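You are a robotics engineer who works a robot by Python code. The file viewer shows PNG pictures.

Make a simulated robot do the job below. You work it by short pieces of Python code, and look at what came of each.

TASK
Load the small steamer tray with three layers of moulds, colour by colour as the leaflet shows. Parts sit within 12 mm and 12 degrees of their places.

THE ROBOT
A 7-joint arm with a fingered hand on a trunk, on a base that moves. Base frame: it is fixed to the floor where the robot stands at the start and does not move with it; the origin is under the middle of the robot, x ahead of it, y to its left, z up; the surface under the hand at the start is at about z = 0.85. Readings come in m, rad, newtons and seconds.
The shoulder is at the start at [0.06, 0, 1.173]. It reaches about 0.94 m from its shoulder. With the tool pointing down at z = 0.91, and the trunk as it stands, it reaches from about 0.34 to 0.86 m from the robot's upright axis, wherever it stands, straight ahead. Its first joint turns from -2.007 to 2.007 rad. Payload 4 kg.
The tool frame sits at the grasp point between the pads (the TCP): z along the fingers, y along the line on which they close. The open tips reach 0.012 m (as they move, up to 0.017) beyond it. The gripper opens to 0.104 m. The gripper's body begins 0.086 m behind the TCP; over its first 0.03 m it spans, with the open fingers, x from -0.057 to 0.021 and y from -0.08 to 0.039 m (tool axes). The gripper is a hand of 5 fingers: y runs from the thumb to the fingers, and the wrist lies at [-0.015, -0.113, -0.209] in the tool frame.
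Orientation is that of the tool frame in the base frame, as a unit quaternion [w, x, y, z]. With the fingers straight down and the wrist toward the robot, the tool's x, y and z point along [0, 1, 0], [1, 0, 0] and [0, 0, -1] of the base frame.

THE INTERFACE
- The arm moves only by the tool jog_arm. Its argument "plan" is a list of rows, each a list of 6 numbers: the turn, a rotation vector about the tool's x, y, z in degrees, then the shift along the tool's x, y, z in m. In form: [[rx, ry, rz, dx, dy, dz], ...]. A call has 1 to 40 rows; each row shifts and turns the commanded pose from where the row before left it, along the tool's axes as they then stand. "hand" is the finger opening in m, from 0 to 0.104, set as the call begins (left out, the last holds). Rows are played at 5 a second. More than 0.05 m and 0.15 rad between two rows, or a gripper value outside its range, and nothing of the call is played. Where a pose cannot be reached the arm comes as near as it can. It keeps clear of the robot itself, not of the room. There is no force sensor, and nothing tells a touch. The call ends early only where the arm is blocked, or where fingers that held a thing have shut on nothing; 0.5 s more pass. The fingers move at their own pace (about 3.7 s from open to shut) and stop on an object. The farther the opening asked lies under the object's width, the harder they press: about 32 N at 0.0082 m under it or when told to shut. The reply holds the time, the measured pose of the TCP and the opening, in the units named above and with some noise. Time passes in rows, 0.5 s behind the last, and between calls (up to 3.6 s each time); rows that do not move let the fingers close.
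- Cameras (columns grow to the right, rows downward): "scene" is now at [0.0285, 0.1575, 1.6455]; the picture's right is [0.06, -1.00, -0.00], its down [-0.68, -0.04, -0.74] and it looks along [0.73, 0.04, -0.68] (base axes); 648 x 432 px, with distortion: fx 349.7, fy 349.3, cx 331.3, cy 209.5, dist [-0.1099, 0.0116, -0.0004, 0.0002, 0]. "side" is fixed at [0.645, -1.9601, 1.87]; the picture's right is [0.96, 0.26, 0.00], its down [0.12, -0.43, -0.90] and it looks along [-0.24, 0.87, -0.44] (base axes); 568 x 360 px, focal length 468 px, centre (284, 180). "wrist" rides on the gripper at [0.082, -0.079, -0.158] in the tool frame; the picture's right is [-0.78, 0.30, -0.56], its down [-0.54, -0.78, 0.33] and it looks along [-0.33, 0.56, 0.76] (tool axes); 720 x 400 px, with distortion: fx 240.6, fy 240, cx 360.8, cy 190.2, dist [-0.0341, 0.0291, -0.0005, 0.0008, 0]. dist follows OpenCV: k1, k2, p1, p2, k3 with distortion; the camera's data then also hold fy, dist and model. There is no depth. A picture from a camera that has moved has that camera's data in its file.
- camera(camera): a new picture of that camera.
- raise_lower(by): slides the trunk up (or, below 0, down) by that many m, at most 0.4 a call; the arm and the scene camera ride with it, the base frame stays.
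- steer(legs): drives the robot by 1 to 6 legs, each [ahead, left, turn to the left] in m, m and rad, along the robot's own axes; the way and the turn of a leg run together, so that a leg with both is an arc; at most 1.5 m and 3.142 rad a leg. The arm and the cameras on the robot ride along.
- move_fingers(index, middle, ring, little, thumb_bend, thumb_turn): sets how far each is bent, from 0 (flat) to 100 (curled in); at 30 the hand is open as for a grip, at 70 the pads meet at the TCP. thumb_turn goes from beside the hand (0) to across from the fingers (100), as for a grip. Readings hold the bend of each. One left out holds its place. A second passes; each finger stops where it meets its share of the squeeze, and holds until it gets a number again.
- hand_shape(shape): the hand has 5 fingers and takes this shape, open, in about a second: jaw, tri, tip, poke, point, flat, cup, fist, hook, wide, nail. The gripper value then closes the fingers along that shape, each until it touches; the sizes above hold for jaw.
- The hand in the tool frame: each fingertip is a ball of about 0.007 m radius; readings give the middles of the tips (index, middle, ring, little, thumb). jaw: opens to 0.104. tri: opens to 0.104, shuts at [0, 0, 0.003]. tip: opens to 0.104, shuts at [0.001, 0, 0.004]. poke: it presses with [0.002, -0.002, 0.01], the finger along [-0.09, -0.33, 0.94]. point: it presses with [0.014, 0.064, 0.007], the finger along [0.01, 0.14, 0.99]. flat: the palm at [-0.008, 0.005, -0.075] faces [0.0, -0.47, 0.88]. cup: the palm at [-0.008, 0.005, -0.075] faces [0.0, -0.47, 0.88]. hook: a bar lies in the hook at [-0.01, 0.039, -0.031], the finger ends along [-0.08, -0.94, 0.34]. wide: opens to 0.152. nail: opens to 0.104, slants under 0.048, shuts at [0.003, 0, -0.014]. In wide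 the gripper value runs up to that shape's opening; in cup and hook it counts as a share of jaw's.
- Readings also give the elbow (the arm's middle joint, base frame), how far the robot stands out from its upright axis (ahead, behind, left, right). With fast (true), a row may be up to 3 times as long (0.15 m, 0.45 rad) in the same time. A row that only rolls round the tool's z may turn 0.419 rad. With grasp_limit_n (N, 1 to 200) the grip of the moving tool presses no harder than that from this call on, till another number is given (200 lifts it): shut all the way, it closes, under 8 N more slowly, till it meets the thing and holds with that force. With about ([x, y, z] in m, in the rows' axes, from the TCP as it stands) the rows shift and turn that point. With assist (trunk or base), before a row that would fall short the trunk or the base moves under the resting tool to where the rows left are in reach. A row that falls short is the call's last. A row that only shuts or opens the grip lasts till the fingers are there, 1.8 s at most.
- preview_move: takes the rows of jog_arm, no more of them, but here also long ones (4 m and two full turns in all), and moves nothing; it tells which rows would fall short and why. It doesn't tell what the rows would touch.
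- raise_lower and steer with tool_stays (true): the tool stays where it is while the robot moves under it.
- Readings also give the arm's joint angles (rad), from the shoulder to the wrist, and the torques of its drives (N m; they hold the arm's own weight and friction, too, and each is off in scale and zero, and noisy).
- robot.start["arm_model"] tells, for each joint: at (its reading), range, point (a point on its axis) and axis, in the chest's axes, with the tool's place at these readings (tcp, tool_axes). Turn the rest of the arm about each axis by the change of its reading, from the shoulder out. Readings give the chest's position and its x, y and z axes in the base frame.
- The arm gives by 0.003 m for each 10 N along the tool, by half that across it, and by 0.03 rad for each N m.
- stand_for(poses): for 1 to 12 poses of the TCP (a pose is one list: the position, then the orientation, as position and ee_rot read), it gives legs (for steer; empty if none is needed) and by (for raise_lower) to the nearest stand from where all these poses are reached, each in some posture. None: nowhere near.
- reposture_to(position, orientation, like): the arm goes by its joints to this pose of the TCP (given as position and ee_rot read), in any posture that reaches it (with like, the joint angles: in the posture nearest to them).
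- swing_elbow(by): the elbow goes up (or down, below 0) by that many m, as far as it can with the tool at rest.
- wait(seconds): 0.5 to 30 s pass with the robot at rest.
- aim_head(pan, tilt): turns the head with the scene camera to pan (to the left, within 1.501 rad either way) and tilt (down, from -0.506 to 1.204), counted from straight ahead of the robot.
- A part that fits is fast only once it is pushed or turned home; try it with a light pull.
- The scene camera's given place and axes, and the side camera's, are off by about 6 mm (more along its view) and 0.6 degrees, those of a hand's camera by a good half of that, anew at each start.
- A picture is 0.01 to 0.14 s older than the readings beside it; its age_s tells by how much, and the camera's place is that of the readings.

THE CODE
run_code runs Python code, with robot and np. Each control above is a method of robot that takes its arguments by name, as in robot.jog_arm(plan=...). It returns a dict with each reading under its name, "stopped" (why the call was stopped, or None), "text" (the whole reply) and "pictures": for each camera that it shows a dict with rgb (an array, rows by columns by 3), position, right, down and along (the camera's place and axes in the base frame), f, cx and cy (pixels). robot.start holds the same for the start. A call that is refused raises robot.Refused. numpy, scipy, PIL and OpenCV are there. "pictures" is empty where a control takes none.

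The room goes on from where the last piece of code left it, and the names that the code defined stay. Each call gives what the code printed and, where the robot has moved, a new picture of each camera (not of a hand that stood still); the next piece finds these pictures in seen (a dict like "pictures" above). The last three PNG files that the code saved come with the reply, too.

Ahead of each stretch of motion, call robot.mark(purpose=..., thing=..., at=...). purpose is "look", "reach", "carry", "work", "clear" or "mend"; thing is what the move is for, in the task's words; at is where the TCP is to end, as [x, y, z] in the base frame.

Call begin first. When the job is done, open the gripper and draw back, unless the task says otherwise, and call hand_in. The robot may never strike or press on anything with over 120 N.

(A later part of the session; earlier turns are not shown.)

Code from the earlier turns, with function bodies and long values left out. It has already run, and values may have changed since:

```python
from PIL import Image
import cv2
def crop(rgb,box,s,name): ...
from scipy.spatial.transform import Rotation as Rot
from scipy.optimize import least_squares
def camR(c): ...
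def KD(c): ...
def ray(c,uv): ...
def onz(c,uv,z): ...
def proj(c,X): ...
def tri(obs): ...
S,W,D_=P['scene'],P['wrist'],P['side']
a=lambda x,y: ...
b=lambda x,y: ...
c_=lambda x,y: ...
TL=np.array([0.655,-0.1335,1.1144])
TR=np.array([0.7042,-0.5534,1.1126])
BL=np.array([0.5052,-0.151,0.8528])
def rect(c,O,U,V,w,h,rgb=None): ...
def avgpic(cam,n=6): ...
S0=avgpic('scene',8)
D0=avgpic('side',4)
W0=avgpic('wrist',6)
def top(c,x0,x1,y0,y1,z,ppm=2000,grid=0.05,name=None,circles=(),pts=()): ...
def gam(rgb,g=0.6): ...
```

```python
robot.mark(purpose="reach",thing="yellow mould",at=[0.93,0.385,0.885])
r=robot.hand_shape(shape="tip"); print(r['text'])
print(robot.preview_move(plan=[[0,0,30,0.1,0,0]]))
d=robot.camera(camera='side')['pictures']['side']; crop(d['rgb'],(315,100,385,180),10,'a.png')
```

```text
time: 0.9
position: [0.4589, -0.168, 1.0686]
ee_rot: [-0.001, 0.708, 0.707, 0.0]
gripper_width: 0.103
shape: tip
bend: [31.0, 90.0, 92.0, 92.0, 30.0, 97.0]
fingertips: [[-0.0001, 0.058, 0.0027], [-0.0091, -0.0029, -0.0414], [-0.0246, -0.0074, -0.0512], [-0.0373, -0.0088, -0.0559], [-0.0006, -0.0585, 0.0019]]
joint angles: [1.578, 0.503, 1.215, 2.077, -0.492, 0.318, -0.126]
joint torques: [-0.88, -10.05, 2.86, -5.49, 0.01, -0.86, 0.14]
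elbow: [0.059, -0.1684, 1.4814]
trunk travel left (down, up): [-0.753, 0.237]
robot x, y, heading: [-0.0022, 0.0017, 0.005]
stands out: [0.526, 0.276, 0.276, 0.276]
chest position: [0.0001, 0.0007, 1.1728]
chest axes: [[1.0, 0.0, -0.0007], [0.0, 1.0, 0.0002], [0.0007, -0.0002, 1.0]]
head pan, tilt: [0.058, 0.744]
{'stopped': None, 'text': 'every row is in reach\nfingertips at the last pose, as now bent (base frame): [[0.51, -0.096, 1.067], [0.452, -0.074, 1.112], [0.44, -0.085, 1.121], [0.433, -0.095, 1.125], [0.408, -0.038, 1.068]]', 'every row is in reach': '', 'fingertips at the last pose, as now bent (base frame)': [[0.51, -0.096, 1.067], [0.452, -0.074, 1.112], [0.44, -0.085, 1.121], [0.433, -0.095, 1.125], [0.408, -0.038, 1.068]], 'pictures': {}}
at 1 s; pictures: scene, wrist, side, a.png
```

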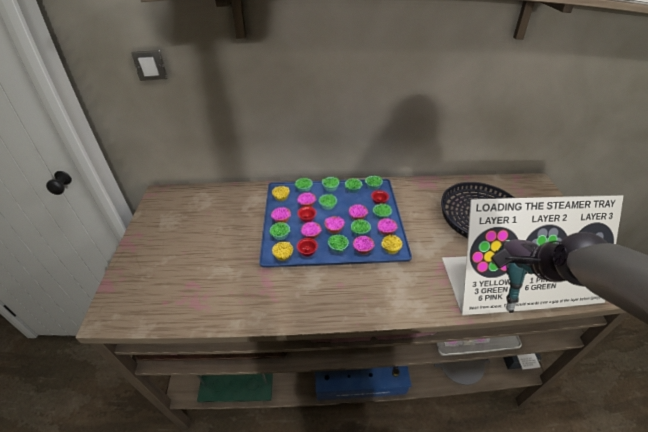

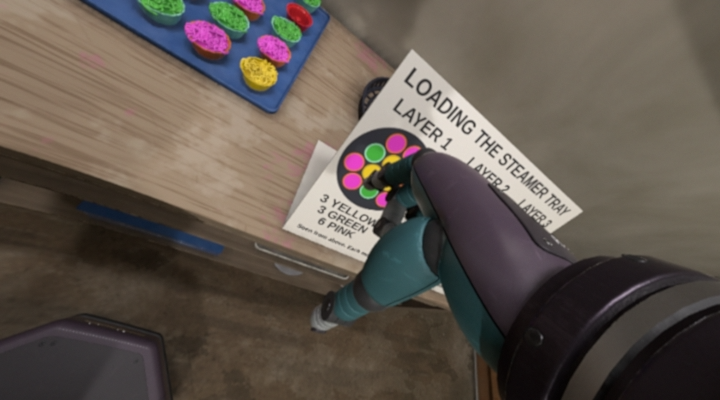

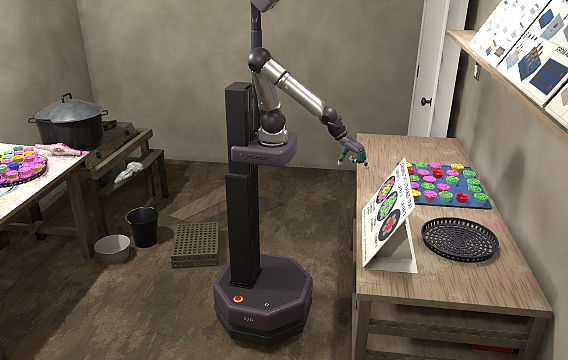

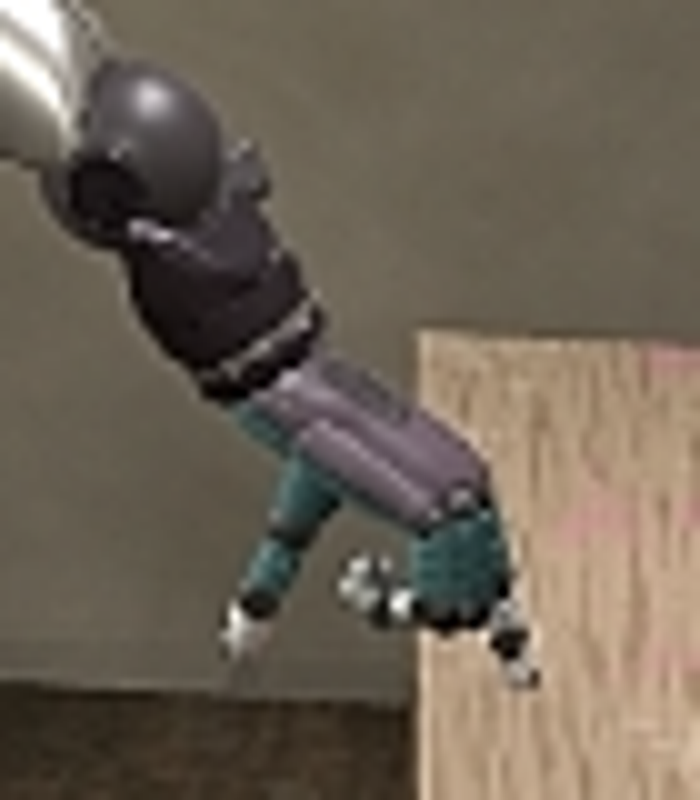

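```python
AM=robot.start['arm_model']
q0=np.array(AM['at']);QR=np.array(AM['range']);AP=np.array(AM['point']);AX=np.array(AM['axis']);AX/=np.linalg.norm(AX,axis=1,keepdims=True)
T0=np.array(AM['tcp']);R0=np.array(AM['tool_axes']).T
def rv(v): return Rot.from_rotvec(v).as_matrix()
def Rz(a): return rv([0,0,a])
def fk(q,chest,hd):
    R=Rz(hd);t=np.array(chest,float);pts=[]
    for i in range(7):
        pts.append(R@AP[i]+t)
        Ri=rv(AX[i]*(q[i]-q0[i])); t=t+R@(AP[i]-Ri@AP[i]); R=R@Ri
    return R@T0+t,R@R0,np.array(pts)
TH=0.114
Vd=np.array([np.cos(TH),np.sin(TH),0]);Ud=np.array([np.sin(TH),-np.cos(TH),0]);Z=np.array([0,0,1.])
C=np.array([0.894,-0.302,0])
def uv(u,v,z=0): return C+u*Ud+v*Vd+z*Z
def touv(p): d=np.r_[p[0],p[1],0]-C; return np.array([d@Ud,d@Vd])
RD=np.array([[0,1,0],[1,0,0],[0,0,-1.]]).T
def ori(psi,al=0):
    # psi: heading of the pinch line from the table's inward normal; al>0 leans the wrist to the little-finger side
    return Rz(np.radians(psi)+TH)@RD@rv([0,np.radians(al),0])
WR=np.array([-0.015,-0.113,-0.209])
print(ori(-90,20)@WR)
def segrect(a,b):
    t=np.linspace(0,1,36)[:,None];p=a+(b-a)*t
    e1=TR-TL;e2=BL-TL;l1=np.linalg.norm(e1);l2=np.linalg.norm(e2);e1=e1/l1;e2=e2/l2
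    s=np.clip((p-TL)@e1,0,l1);w=np.clip((p-TL)@e2,0,l2)
    return np.linalg.norm(p-(TL+s[:,None]*e1+w[:,None]*e2),axis=1).min()
def simple(sh,p,R,sw=0):
    w=p+R@WR;d=np.linalg.norm(w-sh)
    if d>0.7: return d,np.nan,np.nan
    n=(w-sh)/d;up=Z-n*n[2];up/=np.linalg.norm(up);rt=np.cross(n,up)
    e=(sh+w)/2+np.sqrt(.35**2-d*d/4)*(up*np.cos(sw)+rt*np.sin(sw))
    ang=np.degrees(np.arccos((w-e)@R@np.array([0,.602,.798])/.35))
    return d,min(segrect(e,w),segrect(sh,e),segrect(w,p))-0.04,ang
s=0.065;h=s*np.sqrt(3)/2;g=s/np.sqrt(3)
L1=dict(Y1=(0,g),Y2=(-s/2,-g/2),Y3=(s/2,-g/2),G1=(-s,g),G2=(s,g),G3=(0,-2*g),P1=(-s/2,g+h),P2=(s/2,g+h),P3=(-1.5*s,-g/2),P4=(1.5*s,-g/2),P5=(-s,-2*g),P6=(s,-2*g))
opts=dict(Y1=[-50],Y2=[-80],Y3=[-45],G1=[-45],G2=[-135,15],G3=[-90],P1=[-60],P2=[-75],P3=[-135],P4=[-45],P5=[-120],P6=[-60])
for su,sz,al in [(-0.3,1.25,20),(-0.2,1.25,20),(-0.2,1.25,12)]:
    sh=uv(su,-0.635,sz);print(su,sz,al,sh)
    for k in L1:
        for ps in opts[k]: print('  ',k,ps,np.round(simple(sh,uv(*L1[k],0.885),ori(ps,al),0.3),3))
```

```text
[-0.0979  0.1025  0.1913]
-0.3 1.25 20 [ 0.229  -0.0762  1.25  ]
   Y1 -50 [0.623 0.013 9.567]
   Y2 -80 [ 0.567  0.011 33.621]
   Y3 -45 [ 0.596 -0.021  2.463]
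   G1 -45 [0.6   0.017 8.19 ]
   G2 -135 [0.748   nan   nan]
   G2 15 [0.775   nan   nan]
   G3 -90 [ 0.539 -0.014 38.305]
   P1 -60 [ 0.658  0.033 22.406]
   P2 -75 [ 0.686  0.016 34.394]
   P3 -135 [ 0.662  0.057 78.034]
   P4 -45 [ 0.632 -0.026 10.571]
   P5 -120 [ 0.577  0.032 60.464]
   P6 -60 [ 0.557 -0.038 11.671]
-0.2 1.25 20 [ 0.2404 -0.1755  1.25  ]
   Y1 -50 [ 0.587  0.023 14.725]
   Y2 -80 [ 0.546  0.017 40.104]
   Y3 -45 [ 0.55  -0.014 10.746]
   G1 -45 [ 0.572  0.025 15.673]
   G2 -135 [0.724   nan   nan]
   G2 15 [0.718   nan   nan]
   G3 -90 [ 0.513 -0.009 44.564]
   P1 -60 [ 0.633  0.047 25.975]
   P2 -75 [ 0.657  0.043 35.579]
   P3 -135 [ 0.66   0.052 82.263]
   P4 -45 [ 0.578 -0.018  3.937]
   P5 -120 [ 0.57   0.036 64.747]
   P6 -60 [ 0.509 -0.037 22.282]
-0.2 1.25 12 [ 0.2404 -0.1755  1.25  ]
   Y1 -50 [ 0.598  0.039 21.978]
   Y2 -80 [ 0.568  0.037 44.343]
   Y3 -45 [ 0.556  0.005 15.623]
   G1 -45 [ 0.583  0.041 22.043]
   G2 -135 [0.744   nan   nan]
   G2 15 [ 0.696 -0.004 56.01 ]
   G3 -90 [ 0.535  0.014 47.445]
   P1 -60 [ 0.651  0.055 34.818]
   P2 -75 [ 0.678  0.041 45.496]
   P3 -135 [ 0.675  0.05  87.259]
   P4 -45 [ 0.582  0.001 11.102]
   P5 -120 [ 0.589  0.051 68.075]
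   P6 -60 [ 0.52  -0.024 25.157]
at 1 s; pictures: none, as the robot has not moved
```

```python
opts=dict(Y1=[-50,-70,-90,-110],Y2=[-70,-90,-110],Y3=[-50,-70,-90,-110],G1=[-50],G2=[-130,10],G3=[-70,-90,-110],P1=[-60],P2=[-70,-80],P3=[-130],P4=[-50],P5=[-120],P6=[-60])
for su in [-0.3,-0.22,-0.15]:
  for sz in [1.2,1.27,1.34,1.40]:
    sh=uv(su,-0.635,sz);out=[]
    for k in L1:
        best=(-1,0,0)
        for ps in opts[k]:
            for al in range(-20,26,5):
                d,cl,an=simple(sh,uv(*L1[k],0.885),ori(ps,al),0.3)
                if d<0.688 and min(cl,0.05)-abs(al)*2e-4>min(best[0],.05)-abs(best[2])*2e-4: best=(cl,ps,al)
        out.append('%s:%d(%d,%d)'%(k,best[0]*1000,best[1],best[2]) if best[0]>-1 else k+':--')
    print(su,sz,' '.join(out))
```

```text
-0.3 1.2 Y1:38(-70,0) Y2:47(-90,0) Y3:37(-90,0) G1:48(-50,-5) G2:8(10,-15) G3:41(-110,0) P1:32(-60,10) P2:13(-70,20) P3:51(-130,15) P4:22(-50,-15) P5:50(-120,0) P6:23(-60,-20)
-0.3 1.27 Y1:47(-50,-5) Y2:56(-90,0) Y3:45(-90,0) G1:54(-50,0) G2:15(10,-20) G3:50(-110,0) P1:37(-60,10) P2:15(-80,25) P3:54(-130,10) P4:29(-50,-15) P5:59(-120,0) P6:31(-60,-20)
-0.3 1.34 Y1:46(-50,0) Y2:51(-70,0) Y3:46(-70,-5) G1:58(-50,0) G2:-- G3:53(-110,0) P1:29(-60,20) P2:-- P3:61(-130,20) P4:28(-50,-10) P5:62(-120,0) P6:34(-60,-20)
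-0.3 1.4 Y1:32(-70,15) Y2:50(-70,0) Y3:39(-70,0) G1:53(-50,0) G2:-- G3:47(-110,0) P1:-- P2:-- P3:-- P4:0(-50,10) P5:57(-120,5) P6:31(-60,-20)
-0.22 1.2 Y1:51(-70,0) Y2:54(-90,0) Y3:49(-90,0) G1:52(-50,0) G2:23(10,-10) G3:49(-110,0) P1:46(-60,10) P2:35(-70,15) P3:50(-130,15) P4:35(-50,-15) P5:56(-120,0) P6:31(-60,-20)
-0.22 1.27 Y1:56(-50,0) Y2:53(-70,0) Y3:58(-90,0) G1:61(-50,0) G2:30(10,-10) G3:58(-110,0) P1:52(-60,5) P2:41(-70,15) P3:55(-130,10) P4:44(-50,-15) P5:66(-120,0) P6:39(-60,-20)
-0.22 1.34 Y1:60(-50,0) Y2:57(-70,0) Y3:53(-70,0) G1:66(-50,0) G2:32(10,-10) G3:62(-110,0) P1:51(-60,10) P2:35(-70,20) P3:54(-130,15) P4:47(-50,-15) P5:69(-120,0) P6:43(-60,-20)
-0.22 1.4 Y1:56(-50,0) Y2:58(-70,0) Y3:52(-70,0) G1:64(-50,0) G2:29(10,-20) G3:61(-110,0) P1:32(-60,25) P2:-- P3:-- P4:42(-50,-10) P5:65(-120,0) P6:43(-60,-20)
-0.15 1.2 Y1:52(-50,0) Y2:58(-90,0) Y3:55(-90,0) G1:55(-50,0) G2:32(10,-5) G3:53(-110,0) P1:52(-60,5) P2:45(-70,10) P3:47(-130,15) P4:44(-50,-20) P5:58(-120,0) P6:36(-60,-20)
-0.15 1.27 Y1:62(-50,0) Y2:56(-70,0) Y3:53(-70,0) G1:65(-50,0) G2:39(10,-5) G3:63(-110,0) P1:52(-60,0) P2:52(-70,10) P3:52(-130,10) P4:51(-50,-15) P5:68(-120,0) P6:44(-60,-20)
-0.15 1.34 Y1:66(-50,0) Y2:60(-70,0) Y3:58(-70,0) G1:69(-50,0) G2:43(10,-5) G3:51(-90,0) P1:61(-60,10) P2:50(-70,15) P3:49(-130,20) P4:51(-50,-10) P5:71(-120,0) P6:48(-60,-20)
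-0.15 1.4 Y1:64(-50,0) Y2:61(-70,0) Y3:58(-70,0) G1:67(-50,0) G2:42(10,-10) G3:52(-90,0) P1:48(-60,20) P2:-- P3:-- P4:51(-50,-10) P5:67(-120,0) P6:49(-60,-20)
at 1 s; pictures: none, as the robot has not moved
```

```python
sa=lambda x,y:(60+x/3-.5,290+y/3-.5); wc=lambda x,y:(x/3-.5,100+y/3-.5); db=lambda x,y:(190+x/3-.5,y/3-.5)
print('top edge',[touv(onz(S0,sa(*p),0.85)) for p in [(50,145),(560,140),(1130,110),(1640,52)]],[touv(onz(W0,wc(*p),0.85)) for p in [(0,140),(600,345)]])
print('feet',touv(onz(S0,sa(385,415),0)),touv(onz(S0,sa(1378,348),0)))
for z in [0.15,0.2,0.25]:
    print(z,[touv(onz(S0,sa(*p),z)) for p in [(333,352),(1445,278)]],touv(onz(W0,wc(0,305),z)),touv(onz(W0,wc(980,585),z)),'box',touv(onz(S0,sa(772,331),z)),touv(onz(W0,wc(230,328),z)))
for z in [0.55,0.6,0.65]:
    print(z,[touv(onz(S0,sa(*p),z)) for p in [(226,250),(1568,168),(1150,194)]],touv(onz(W0,wc(770,447),z)))
def onv(c,p,v):
    d=ray(c,p)[0];o=np.array(c['position']);t=(v-touv(o)[1])/(d@Vd);X=o+d*t;return touv(X),X[2]
print('wall shelf',onv(D0,db(860,92),0.21))
for z in [1.45,1.5,1.55]: print(touv(onz(D0,db(770,92),z)),touv(onz(D0,db(1134,400),z)),touv(onz(S0,(640,10),z)))
```

```text
top edge [array([-1.1825, -0.392 ]), array([-0.7406, -0.3918]), array([-0.2689, -0.3922]), array([ 0.2254, -0.384 ])] [array([-0.4819, -0.394 ]), array([-0.3064, -0.3926])]
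feet [-1.1506 -0.3787] [ 0.3162 -0.3789]
0.15 [array([-1.1848, -0.3367]), array([ 0.3758, -0.3362])] [-0.7767 -0.3626] [ 0.2436 -0.356 ] box [-0.5871 -0.323 ] [-0.658  -0.3326]
0.2 [array([-1.1637, -0.3524]), array([ 0.3447, -0.3519])] [-0.7533 -0.3683] [ 0.2196 -0.362 ] box [-0.586  -0.3392] [-0.6402 -0.3397]
0.25 [array([-1.1426, -0.3682]), array([ 0.3135, -0.3677])] [-0.7299 -0.374 ] [ 0.1956 -0.368 ] box [-0.585  -0.3554] [-0.6223 -0.3468]
0.55 [array([-1.16  , -0.3575]), array([ 0.3336, -0.3603]), array([-0.1651, -0.3373])] [-0.1783 -0.3492]
0.6 [array([-1.1324, -0.3781]), array([ 0.2931, -0.3807]), array([-0.1829, -0.3588])] [-0.1853 -0.3592]
0.65 [array([-1.1048, -0.3986]), array([ 0.2525, -0.4011]), array([-0.2007, -0.3802])] [-0.1923 -0.3692]
wall shelf (array([-1.2294,  0.21  ]), np.float64(1.4695085552337401))
[-1.3412  0.0676] [0.3914 0.1095] [0.547  0.3328]
[-0.9888  0.0077] [0.5376 0.0446] [0.2651 0.0411]
[-0.6364 -0.0523] [ 0.6837 -0.0204] [-0.0167 -0.2505]
at 1 s; pictures: none, as the robot has not moved
```

```python
from scipy.spatial.transform import Slerp
def q2R(q): return Rot.from_quat([q[1],q[2],q[3],q[0]]).as_matrix()
ST={'r':r,'p':np.array([0.459,-0.168,1.069]),'R':RD.copy()}
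def curve(pts,rad=0.06,n=30):
    pts=[np.array(p,float) for p in pts];out=[pts[0]]
    rads=list(rad) if np.ndim(rad) else [rad]*len(pts)
    for i in range(1,len(pts)-1):
        a,b,c=pts[i-1:i+2];la=np.linalg.norm(a-b);lc=np.linalg.norm(c-b);rr=rads[i-1]
        p0=b+(a-b)/la*min(rr,la*.5);p2=b+(c-b)/lc*min(rr,lc*.5)
        out+=list(np.linspace(out[-1],p0,n)[1:])
        t=np.linspace(0,1,n)[1:,None];out+=list((1-t)**2*p0+2*t*(1-t)*b+t*t*p2)
    out+=list(np.linspace(out[-1],pts[-1],n)[1:]);return np.array(out)
def poses(way,R1,rad=0.06,turn=(0,1),vmax=0.046,v0=0.008,v1=0.004,acc=0.012,p0=None,Ra=None):
    p0=ST['p'] if p0 is None else p0;Ra=ST['R'] if Ra is None else Ra
    c=curve([p0]+list(way),rad);sl=np.r_[0,np.cumsum(np.linalg.norm(np.diff(c,axis=0),axis=1)+1e-12)]
    N=600;t=np.linspace(0,1,N);c=np.array([np.interp(t*sl[-1],sl,c[:,i]) for i in range(3)]).T
    f=np.clip((t-turn[0])/(turn[1]-turn[0]),0,1);f=0.5*f+0.5*f*f*(3-2*f)
    w=Rot.from_matrix(Ra.T@R1).as_rotvec()
    ds=np.maximum(np.linalg.norm(np.diff(c,axis=0),axis=1),np.diff(f)*np.linalg.norm(w)/3)+1e-12;S_=np.r_[0,np.cumsum(ds)]
    v=np.minimum(vmax,np.minimum(np.sqrt(v0**2+2*acc*S_),np.sqrt(v1**2+2*acc*0.6*(S_[-1]-S_))))
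    T=np.r_[0,np.cumsum(ds/(0.5*(v[1:]+v[:-1])))];n=max(1,int(np.ceil(T[-1])))
    tt=np.interp(np.arange(1,n+1)/n*T[-1],T,t)
    return [(np.array([np.interp(x,t,c[:,i]) for i in range(3)]),Ra@rv(w*np.interp(x,t,f))) for x in tt]
def rows(ps):
    p,R=ST['p'],ST['R'];out=[]
    for p1,R1 in ps:
        out.append([float(x) for x in np.r_[np.degrees(Rot.from_matrix(R.T@R1).as_rotvec()),R.T@(p1-p)]]);p,R=p1,R1
    return out
def clearance(r):
    p=np.array(r['position']);R=q2R(r['ee_rot']);w=p+R@WR;e=np.array(r['elbow'])
    return min(segrect(e,w),segrect(w,p))-0.04
def show(r):
    p=np.array(r['position']);R=q2R(r['ee_rot'])
    print('t',r['time'],'stop',r['stopped'],'p',p,'err',np.round((p-ST['p'])*1000,1),'rot',np.round(np.degrees(Rot.from_matrix(R@ST['R'].T).as_rotvec()),1),'w',r['gripper_width'],'chest',r['chest position'],'clr %.3f'%clearance(r),'q',r['joint angles'])
def play(ps,check=True,**kw):
    pl=rows(ps)
    if check:
        pv=robot.preview_move(plan=pl)
        if 'every row is in reach' not in pv['text']: raise RuntimeError(pv['text'])
    r=robot.jog_arm(plan=pl,**kw);ST['r']=r;ST['p'],ST['R']=ps[-1];show(r)
    if r['stopped']:
        print(r['text']);sync(r);raise RuntimeError(r['stopped'])
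    return r
def sync(r):
    ST['r']=r;ST['p']=np.array(r['position']);ST['R']=q2R(r['ee_rot'])
ps=poses([[0.48,0.02,1.06],[0.735,0.2,0.99]],ori(15-np.degrees(TH)),rad=0.12);print(len(ps))
r=play(ps,hand=0.08)
print(r['text'],r['pictures'].keys())
S1=avgpic('scene',8);W1=avgpic('wrist',4)
Image.fromarray(rect(S1,TL,TR-TL,BL-TL,1266,906)).save('a.png')
```

```text
15
t 5.2 stop None p [0.7352 0.2004 0.9899] err [ 0.2  0.4 -0.1] rot [-0.1  0.2 -0. ] w 0.0769 chest [0.002, 0.0015, 1.172] clr 0.255 q [0.007, 1.012, 0.527, 1.141, -0.831, 0.508, 0.513]
time: 5.2
position: [0.7352, 0.2004, 0.9899]
ee_rot: [-0.001, 0.609, 0.793, -0.002]
gripper_width: 0.0769
shape: tip
bend: [39.0, 93.0, 95.0, 96.0, 40.0, 99.0]
fingertips: [[0.0004, 0.0464, 0.0044], [-0.0083, -0.0043, -0.0471], [-0.0251, -0.0068, -0.0556], [-0.0369, -0.0078, -0.0614], [-0.0002, -0.0483, 0.0037]]
joint angles: [0.007, 1.012, 0.527, 1.141, -0.831, 0.508, 0.513]
joint torques: [-0.18, -24.2, 3.05, -6.32, -0.11, -0.82, 0.07]
elbow: [0.359, -0.0019, 1.3595]
joints allow a turn about the tool's z of: [1.396, -1.222]
trunk travel left (down, up): [-0.753, 0.237]
robot x, y, heading: [-0.0022, 0.0017, 0.005]
stands out: [0.792, 0.276, 0.276, 0.276]
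chest position: [0.002, 0.0015, 1.172]
chest axes: [[1.0, 0.0, -0.0021], [0.0, 1.0, -0.001], [0.0021, 0.001, 1.0]]
head pan, tilt: [0.058, 0.744] dict_keys([])
at 5 s; pictures: scene, wrist, side, a.png
```

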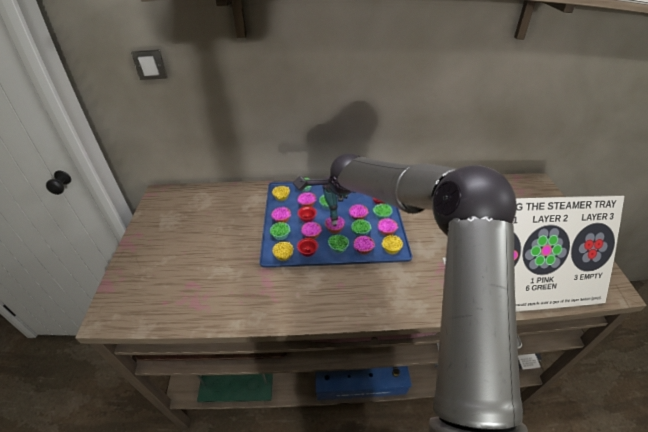

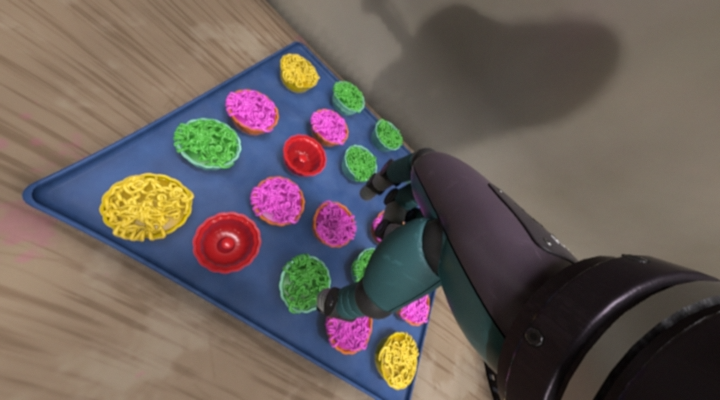

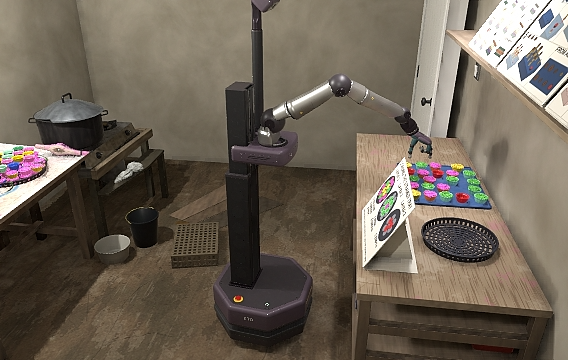

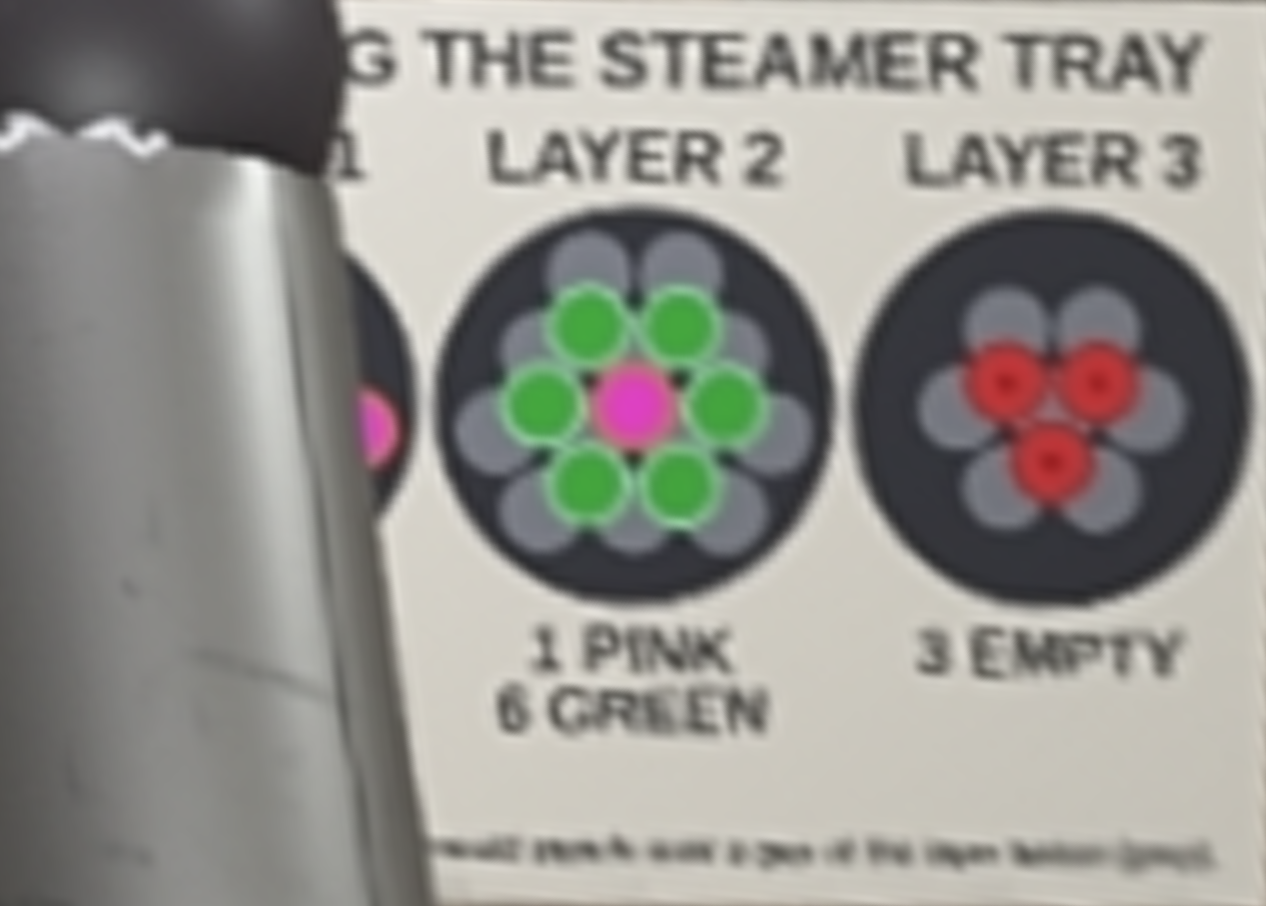

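```python
top(W1,0.6,1.1,-0.08,0.46,0.883,name='a.png')
crop(W1['rgb'],(90,40,430,330),4,'b.png')
```

```text
at 5 s; pictures: a.png, b.png
```

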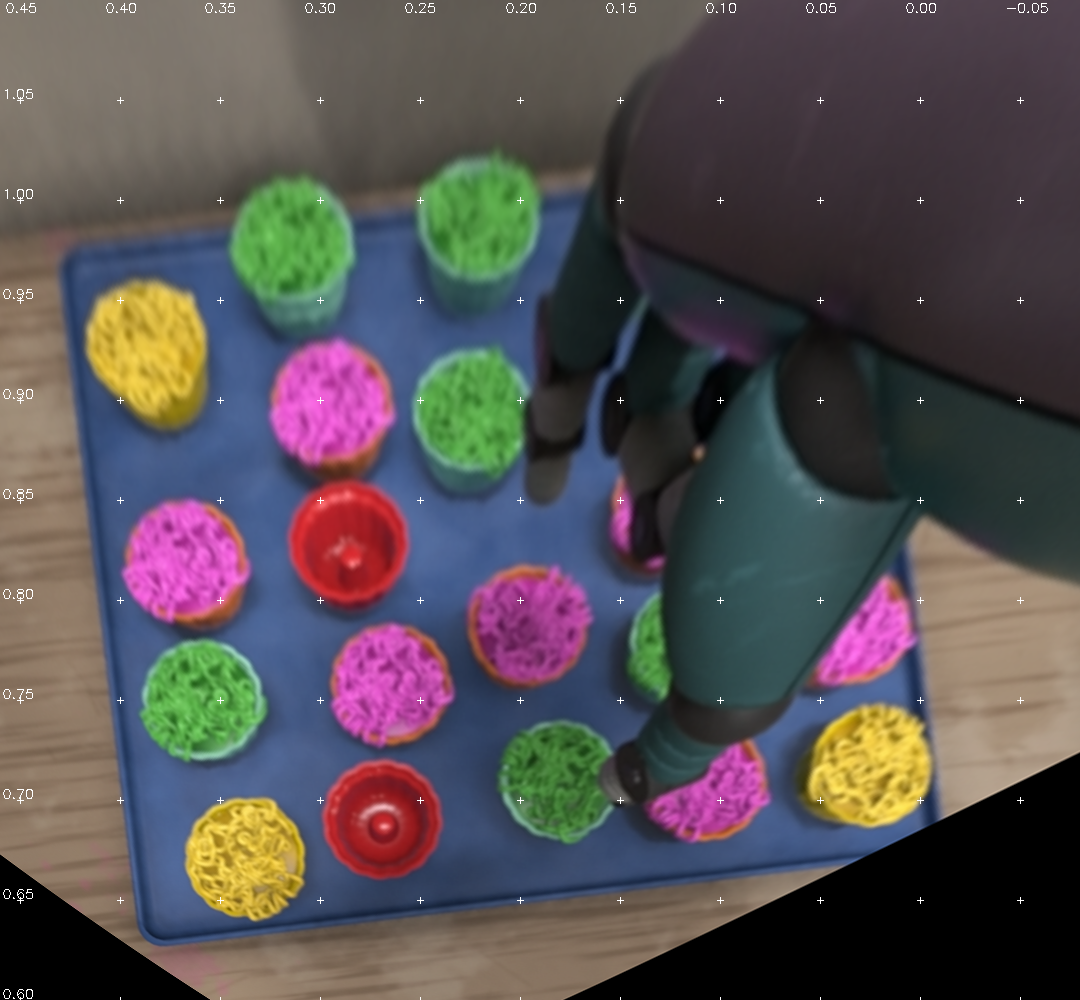

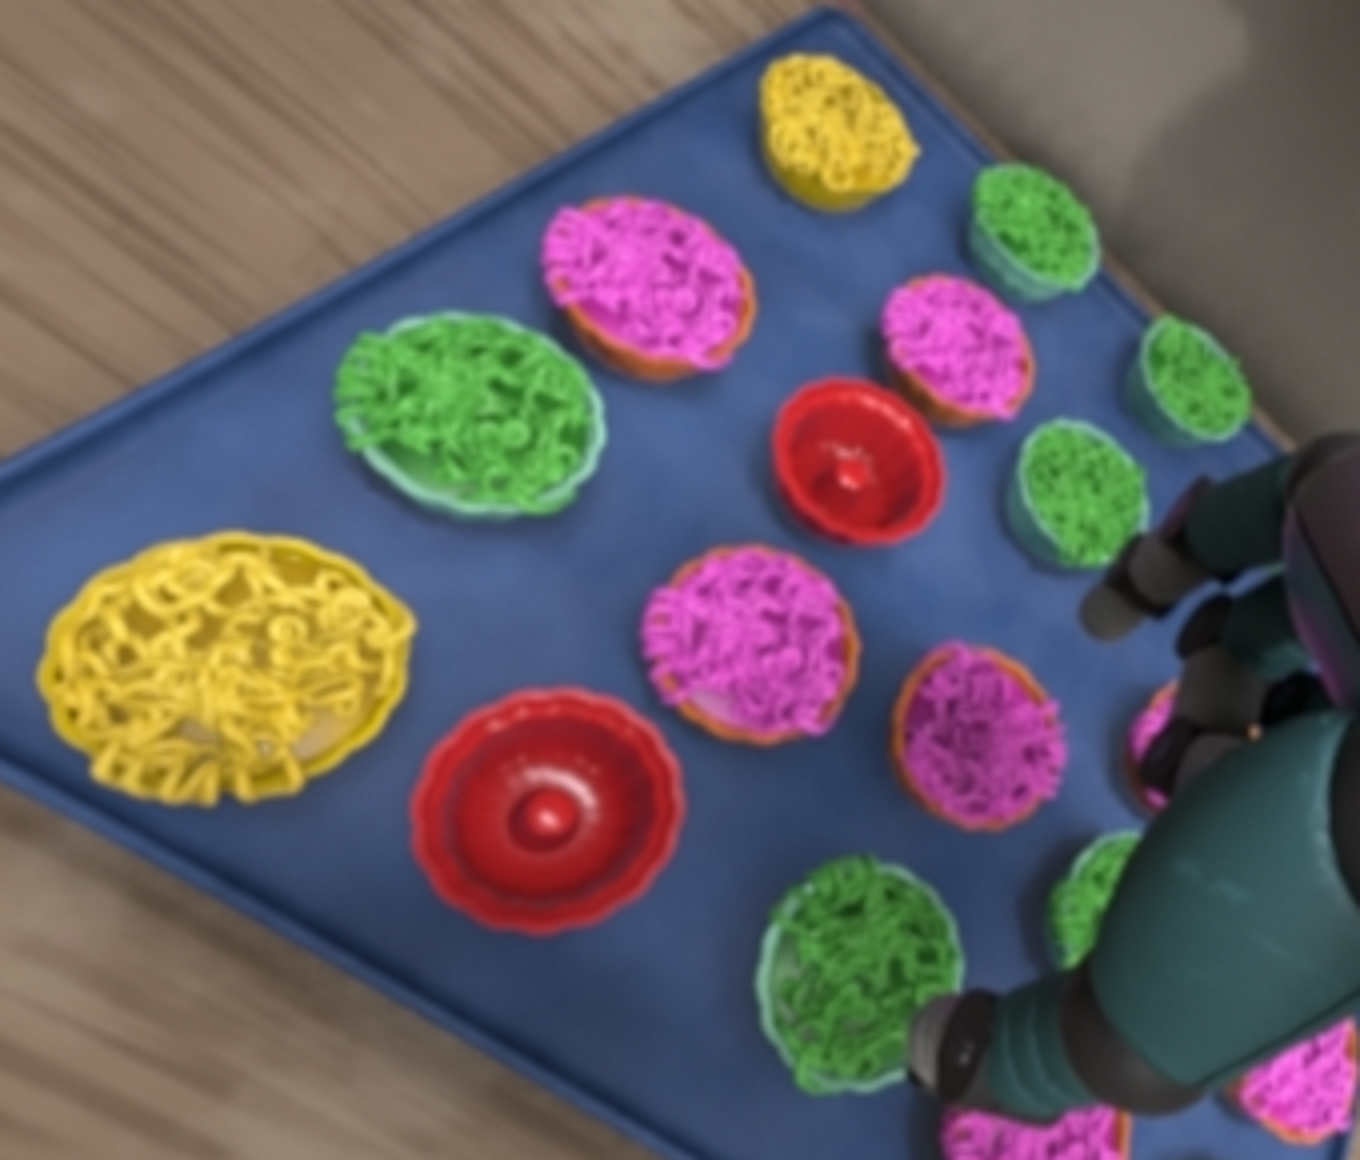

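```python
def basepose(r=None):
    r=r or ST['r'];b=np.array(r['robot x, y, heading'])-np.array([-0.0022,0.0017,0.005]);return b
def goto(u,v,**kw):
    b=basepose();t=uv(u,v);dth=TH-b[2]
    if abs(dth)<0.012: dth=0
    d=Rz(-(b[2]+dth/2))@np.r_[t[:2]-b[:2],0]
    r=robot.steer(legs=[[float(d[0]),float(d[1]),float(dth)]],**kw);sync(r);show(r);b=basepose();print('base',touv(b),b[2])
    if r['stopped']: print(r['text']);raise RuntimeError(r['stopped'])
    return r
r=goto(-0.46,-0.688)
W2=avgpic('wrist',4)
top(W2,0.75,1.1,0.0,0.5,0.883,name='a.png')
```

```text
t 7.1 stop None p [0.866  0.3595 0.9906] err [0. 0. 0.] rot [0. 0. 0.] w 0.0769 chest [0.1608, 0.0783, 1.1731] clr 0.329 q [0.007, 1.012, 0.527, 1.14, -0.831, 0.508, 0.511]
base [-0.4577 -0.6879] 0.109
at 7 s; pictures: scene, wrist, side, a.png
```

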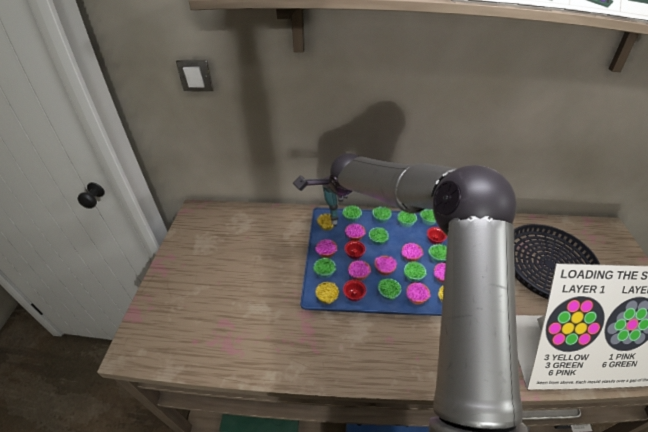

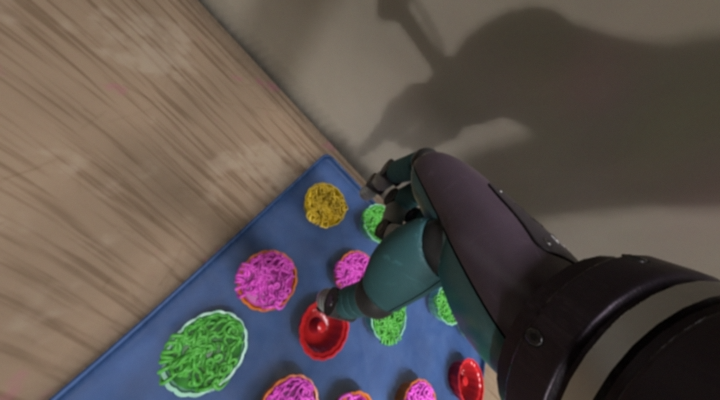

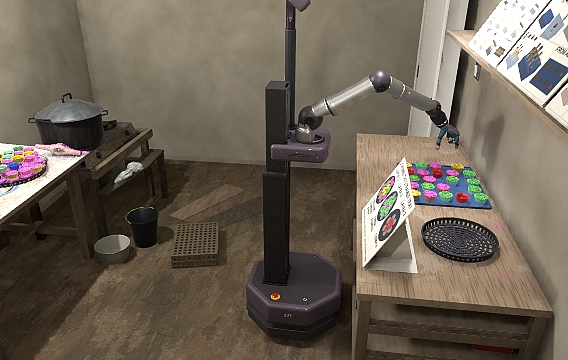

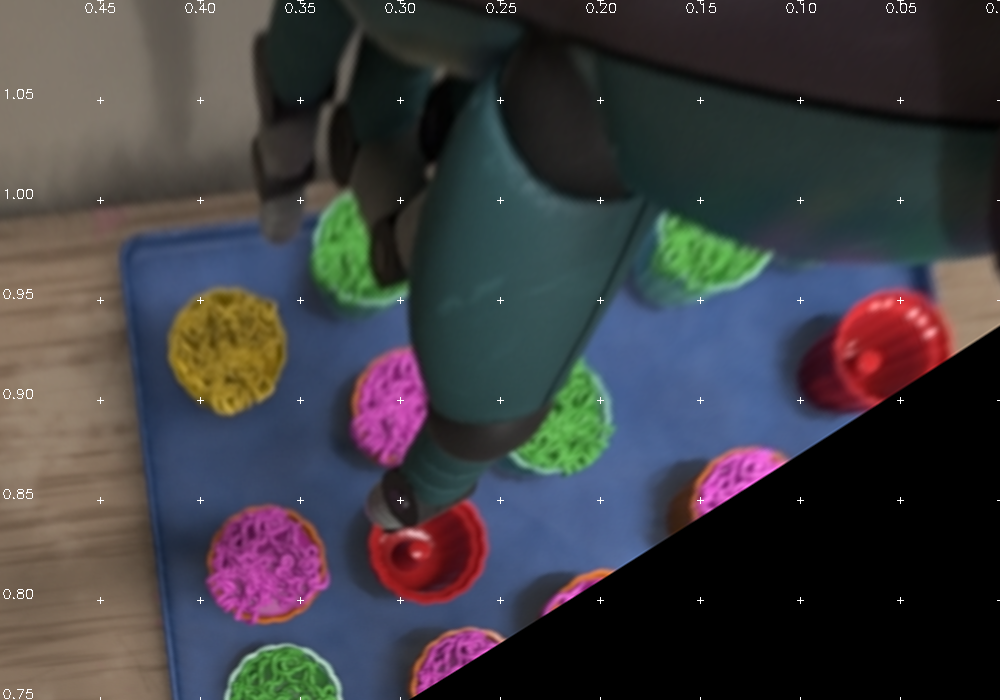

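```python
from scipy.ndimage import map_coordinates,gaussian_filter1d
px=lambda x,y:(1.1-y/2000,0.46-x/2000)
M={'y1':px(147,342),'y2':px(245,858),'y3':px(870,767),
'g1':px(292,240),'g2':px(478,218),'g3':px(640,228),'g4':px(783,188),'g5':px(474,410),'g6':px(829,486),'g7':px(689,643),'g8':px(558,780),'g9':px(203,700),
'p1':px(331,402),'p2':px(185,562),'p3':px(391,684),'p4':px(528,626),'p5':px(672,505),'p6':px(705,781),'p7':px(852,627),
'r1':px(348,540),'r2':px(382,820),'r3':px(820,348)}
M={k:np.array(v) for k,v in M.items()}
HM=np.zeros((400,720),np.uint8)
cv2.fillPoly(HM,[np.array([(352,205),(362,175),(385,156),(425,144),(480,170),(575,255),(720,270),(720,400),(483,400),(480,365),(445,320),(433,290),(400,308),(365,320),(325,322),(313,305),(320,280),(355,280),(372,245),(372,215)])],1)
def chan(rgb,k):
    f=rgb.astype(np.float32)
    return f[...,1]-0.3*f[...,0] if k=='g' else (f[...,0]-0.3*f[...,2] if k=='y' else f[...,0]-0.4*f[...,1])
def edges(c,xy,z,k,R=0.0295,win=0.005,mask=True,n=72,thr=12):
    im=chan(c['rgb'],k);an=np.arange(n)*2*np.pi/n;rr=np.arange(R-win-0.002,R+win+0.002,0.00025)
    X=np.stack([xy[0]+np.cos(an)[:,None]*rr,xy[1]+np.sin(an)[:,None]*rr,np.full((n,len(rr)),z)],-1)
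    if (np.r_[xy[:2],z]-c['position'])@c['along']<0.05: return np.zeros((0,2))
    p=proj(c,X.reshape(-1,3)).reshape(n,-1,2);H,W_=im.shape
    ok=(p[...,0]>1).all(1)&(p[...,0]<W_-2).all(1)&(p[...,1]>1).all(1)&(p[...,1]<H-2).all(1)
    if mask and W_==720: ok&=map_coordinates(HM,[p[...,1],p[...,0]],order=0).max(1)==0
    v=map_coordinates(im,[p[...,1],p[...,0]],order=1);gr=-gaussian_filter1d(v,3,axis=1,order=1)
    out=np.array([v[:,i+1:].mean(1) if i<len(rr)-1 else v[:,-1] for i in range(len(rr))]).T
    sc=gr[:,8:-8];j=sc.argmax(1)+8;ok&=(sc.max(1)*8>thr)&(j>8)&(j<len(rr)-9)
    return p[np.arange(n),j][ok]
def fitc(c,xy,z,k,R=0.0295,free=False,**kw):
    xy=np.array(xy[:2],float)
    for win in (0.007,0.004):
        e=edges(c,xy,z,k,R,win,**kw)
        if len(e)<22: return None
        X=onz(c,e,z)[:,:2]
        o=least_squares(lambda a:np.linalg.norm(X-a[:2],axis=1)-(a[2] if free else R),np.r_[xy,R] if free else xy,loss='cauchy',f_scale=0.0007,x_scale=0.001);xy=o.x[:2]
    return o.x,e,np.median(np.abs(o.fun))
OBS=[]
for k in M:
    out=k
    for i,c in enumerate((W0,W1,W2)):
        f=fitc(c,M[k],0.883,k[0],free=True)
        if f is not None: out+='  W%d %s n%d %.1f'%(i,f[0],len(f[1]),f[2]*1000);OBS.append((c,k,f[1]))
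    print(out)
im=cv2.resize(W2['rgb'][140:340,280:480],None,fx=5,fy=5,interpolation=cv2.INTER_CUBIC);im=gam(im)
for t in r['fingertips']:
    X=ST['p']+ST['R']@np.array(t);p=proj(W2,X);rad=0.007*240.6/((X-W2['position'])@W2['along'])
    cv2.circle(im,(int((p[0]-280+.5)*5),int((p[1]-140+.5)*5)),int(rad*5),(255,255,0),1)
Image.fromarray(im).save('a.png')
```

```text
y1  W1 [0.929  0.3868 0.0303] n66 0.5  W2 [0.9262 0.3861 0.0299] n69 0.4
y2  W1 [0.6711 0.3373 0.0299] n72 0.4
y3  W0 [0.7185 0.023  0.0305] n70 0.5  W1 [0.7165 0.0244 0.0298] n69 0.3
g1  W1 [0.9788 0.3138 0.0308] n60 0.4
g2  W1 [0.9903 0.2205 0.0308] n68 0.4
g3
g4
g5  W1 [0.8948 0.2232 0.0305] n47 0.2  W2 [0.8918 0.2228 0.0296] n41 0.5
g6  W0 [0.8587 0.0444 0.0313] n67 0.6
g7  W0 [0.7808 0.1148 0.031 ] n58 0.4
g8  W0 [0.7115 0.179  0.03  ] n26 0.2  W1 [0.7101 0.1799 0.0299] n57 0.4
g9  W1 [0.7497 0.359  0.0303] n72 0.3  W2 [0.7481 0.3581 0.03  ] n59 0.3
p1  W1 [0.8981 0.2943 0.0307] n71 0.5  W2 [0.8957 0.2935 0.0308] n26 0.3
p2  W1 [0.8192 0.3673 0.0305] n70 0.6  W2 [0.8176 0.3666 0.0298] n72 0.4
p3  W1 [0.7578 0.2647 0.03  ] n72 0.3  W2 [0.7562 0.2645 0.03  ] n24 0.3
p4  W1 [0.7875 0.1959 0.0302] n72 0.4
p5  W0 [0.8499 0.1233 0.0309] n29 0.2  W2 [0.846  0.1242 0.0304] n25 0.2
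p6  W0 [0.7112 0.1062 0.0306] n72 0.7  W1 [0.7101 0.108  0.031 ] n35 0.3
p7  W0 [0.79   0.033  0.0307] n71 0.6  W1 [0.7887 0.036  0.0312] n34 0.4
r1  W1 [0.8292 0.2855 0.0302] n72 0.2  W2 [0.8277 0.2855 0.0299] n48 0.1
r2  W1 [0.6903 0.2687 0.0298] n72 0.2
r3  W0 [0.9283 0.0495 0.031 ] n63 0.6
at 7 s; pictures: a.png
```

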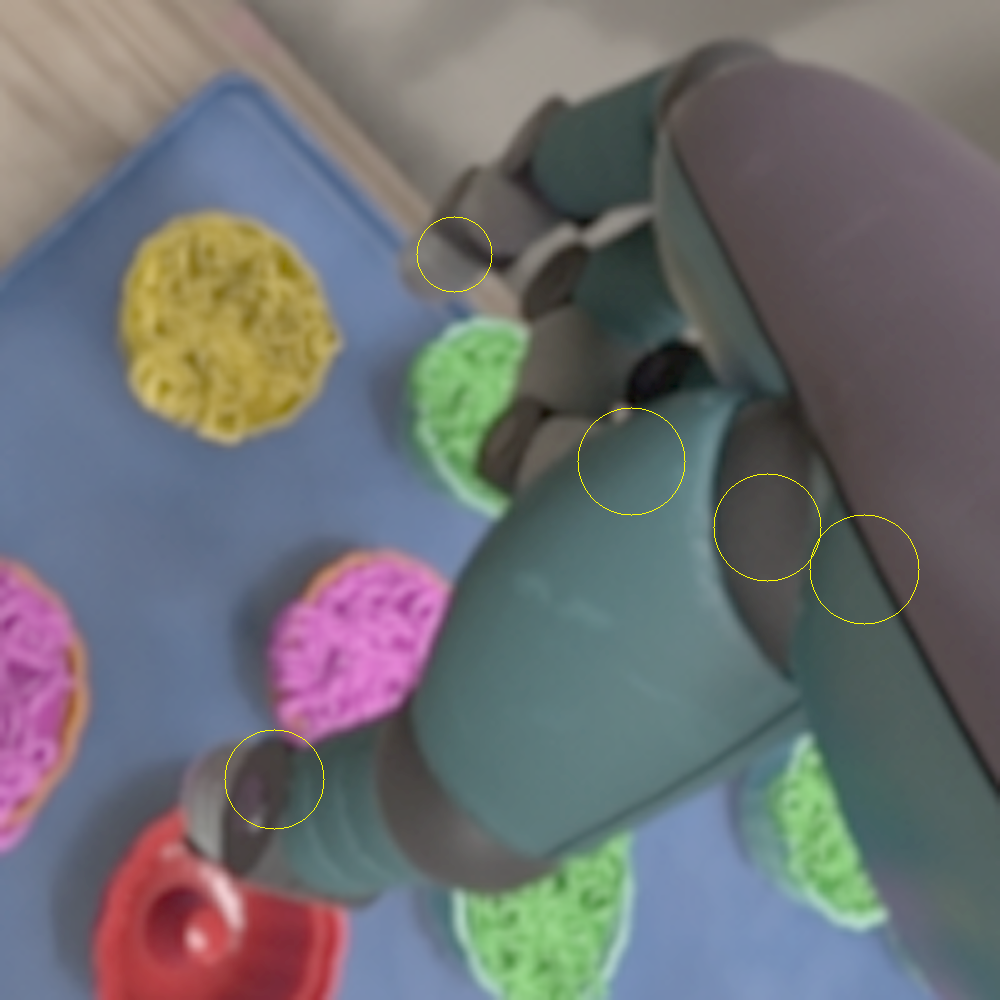

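```python
def zoom(c,x,y,hw=22,s=12,g=0.55):
    im=gam(cv2.resize(c['rgb'][y-hw:y+hw,x-hw:x+hw],None,fx=s,fy=s,interpolation=cv2.INTER_CUBIC),g)
    for a in range(x-hw,x+hw):
        for b in range(y-hw,y+hw):
            if a%10==0 and b%10==0:
                q=(int((a-x+hw+.5)*s),int((b-y+hw+.5)*s));cv2.drawMarker(im,q,(255,255,0),0,6,1);cv2.putText(im,'%d,%d'%(a,b),(q[0]+3,q[1]-3),0,.33,(255,255,0),1)
    return im
Image.fromarray(np.vstack([np.hstack([zoom(W1,372,190),zoom(W1,332,300)]),np.hstack([zoom(W0,326,316),zoom(W2,332,300)])])).save('a.png')
print(r['fingertips'])
```

```text
[[0.0004, 0.0464, 0.0044], [-0.0083, -0.0043, -0.0471], [-0.0251, -0.0068, -0.0556], [-0.0369, -0.0078, -0.0614], [-0.0002, -0.0483, 0.0037]]
at 7 s; pictures: a.png
```

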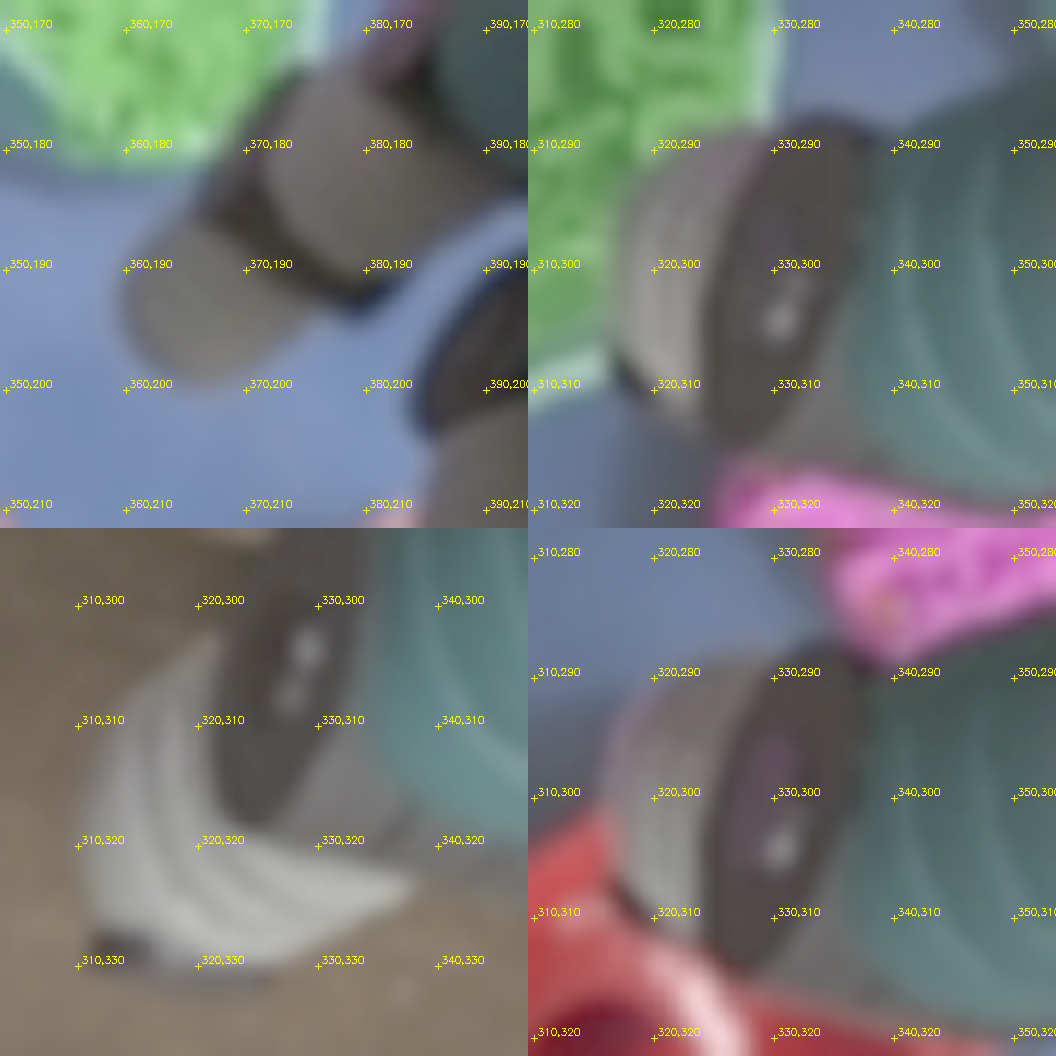

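```python
CAL=np.zeros(6)
def cal(c,a=None):
    a=CAL if a is None else a
    if c['rgb'].shape[1]!=720: return c
    R=camR(c);d=dict(c);d['position']=np.array(c['position'])+R@a[:3];R=R@rv(a[3:]);d['right'],d['down'],d['along']=R.T;return d
st=robot.start
TIPS=[(W2,ST['p']+ST['R']@np.array(r['fingertips'][0]),(366.6,192.5)),(W2,ST['p']+ST['R']@np.array(r['fingertips'][4]),(327.5,300.5)),
      (W0,np.array(st['position'])+q2R(st['ee_rot'])@np.array(st['fingertips'][4]),(322.5,318))]
def bundle(OBS,tipw=1.0):
    ks=sorted({o[1] for o in OBS});cams=[]
    for o in OBS:
        if not any(o[0] is c for c in cams): cams.append(o[0])
    ci=[[i for i,c in enumerate(cams) if c is o[0]][0] for o in OBS]
    rays=[ray(o[0],o[2])@camR(o[0]) for o in OBS];nk=len(ks);CR=[camR(c) for c in cams]
    def f(x):
        a=x[:6];z=x[6];R=x[7];xy=x[8:8+2*nk].reshape(-1,2);dc=x[8+2*nk:].reshape(-1,6)
        res=[a[:3]/0.004,a[3:]/0.006,(dc[:,:3]/0.0004).ravel(),(dc[:,3:]/0.001).ravel()]
        cc=[(c['position']+Rc@(a+d)[:3],Rc@rv((a+d)[3:])) for c,Rc,d in zip(cams,CR,dc)]
        for o,i,ry in zip(OBS,ci,rays):
            p,Rc=cc[i];d=ry@Rc.T;X=p+d*((z-p[2])/d[:,2])[:,None]
            e=(np.linalg.norm(X[:,:2]-xy[ks.index(o[1])],axis=1)-R)/0.0007
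            res.append(np.sign(e)*np.sqrt(np.log1p(e*e))*0.35)
        for c,X,p in TIPS: res.append((proj(cal(c,a),X)-p)*tipw)
        return np.concatenate(res)
    o=least_squares(f,np.r_[CAL,0.883,0.03,np.ravel([M[k] for k in ks]),np.zeros(6*len(cams))],x_scale=0.001,max_nfev=40)
    sd=np.sqrt(np.diag(np.linalg.inv(o.jac.T@o.jac)))
    print(o.x[:8],sd[:8],o.fun[-2*len(TIPS):])
    return o.x[:6],o.x[6],o.x[7],dict(zip(ks,o.x[8:8+2*nk].reshape(-1,2)))
CAL,ZT,RM,Mn=bundle(OBS)
for k in Mn: print(k,Mn[k],(Mn[k]-M[k])*1000)
```

```text
[ 0.0048 -0.0026  0.0042 -0.0029 -0.0032 -0.0041  0.8814  0.0303] [0.0006 0.0009 0.0017 0.002  0.0024 0.0014 0.0019 0.0001] [-0.6318  0.0058 -0.3597  0.2269  1.0449 -0.3593]
g1 [0.9828 0.3114] [ 2.8365 -2.5842]
g2 [0.9944 0.2185] [ 3.353  -2.5453]
g5 [0.8997 0.2209] [ 4.6819 -2.0931]
g6 [0.8612 0.0421] [ 4.2347 -3.3546]
g7 [0.7841 0.1115] [ 5.5861 -3.9618]
g8 [0.7152 0.1766] [ 5.2206 -4.4123]
g9 [0.7541 0.3562] [ 4.1449 -2.302 ]
p1 [0.9029 0.2917] [ 3.9344 -2.786 ]
p2 [0.8237 0.3647] [ 4.7385 -2.8238]
p3 [0.7625 0.2618] [ 4.4646 -2.7402]
p4 [0.7927 0.193 ] [ 5.7142 -2.9802]
p5 [0.8533 0.1202] [ 5.7576 -3.7709]
p6 [0.7151 0.1032] [ 5.5788 -4.303 ]
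p7 [0.7939 0.0305] [ 7.4425 -3.5272]
r1 [0.8342 0.283 ] [ 4.1696 -3.0239]
r2 [0.6951 0.2658] [ 5.123  -3.1567]
r3 [0.9309 0.0468] [ 4.8835 -3.2114]
y1 [0.9327 0.3843] [ 3.6817 -2.2153]
y2 [0.6754 0.3345] [ 4.4434 -2.9756]
y3 [0.7225 0.02  ] [ 5.9849 -5.0444]
at 7 s; pictures: none, as the robot has not moved
```

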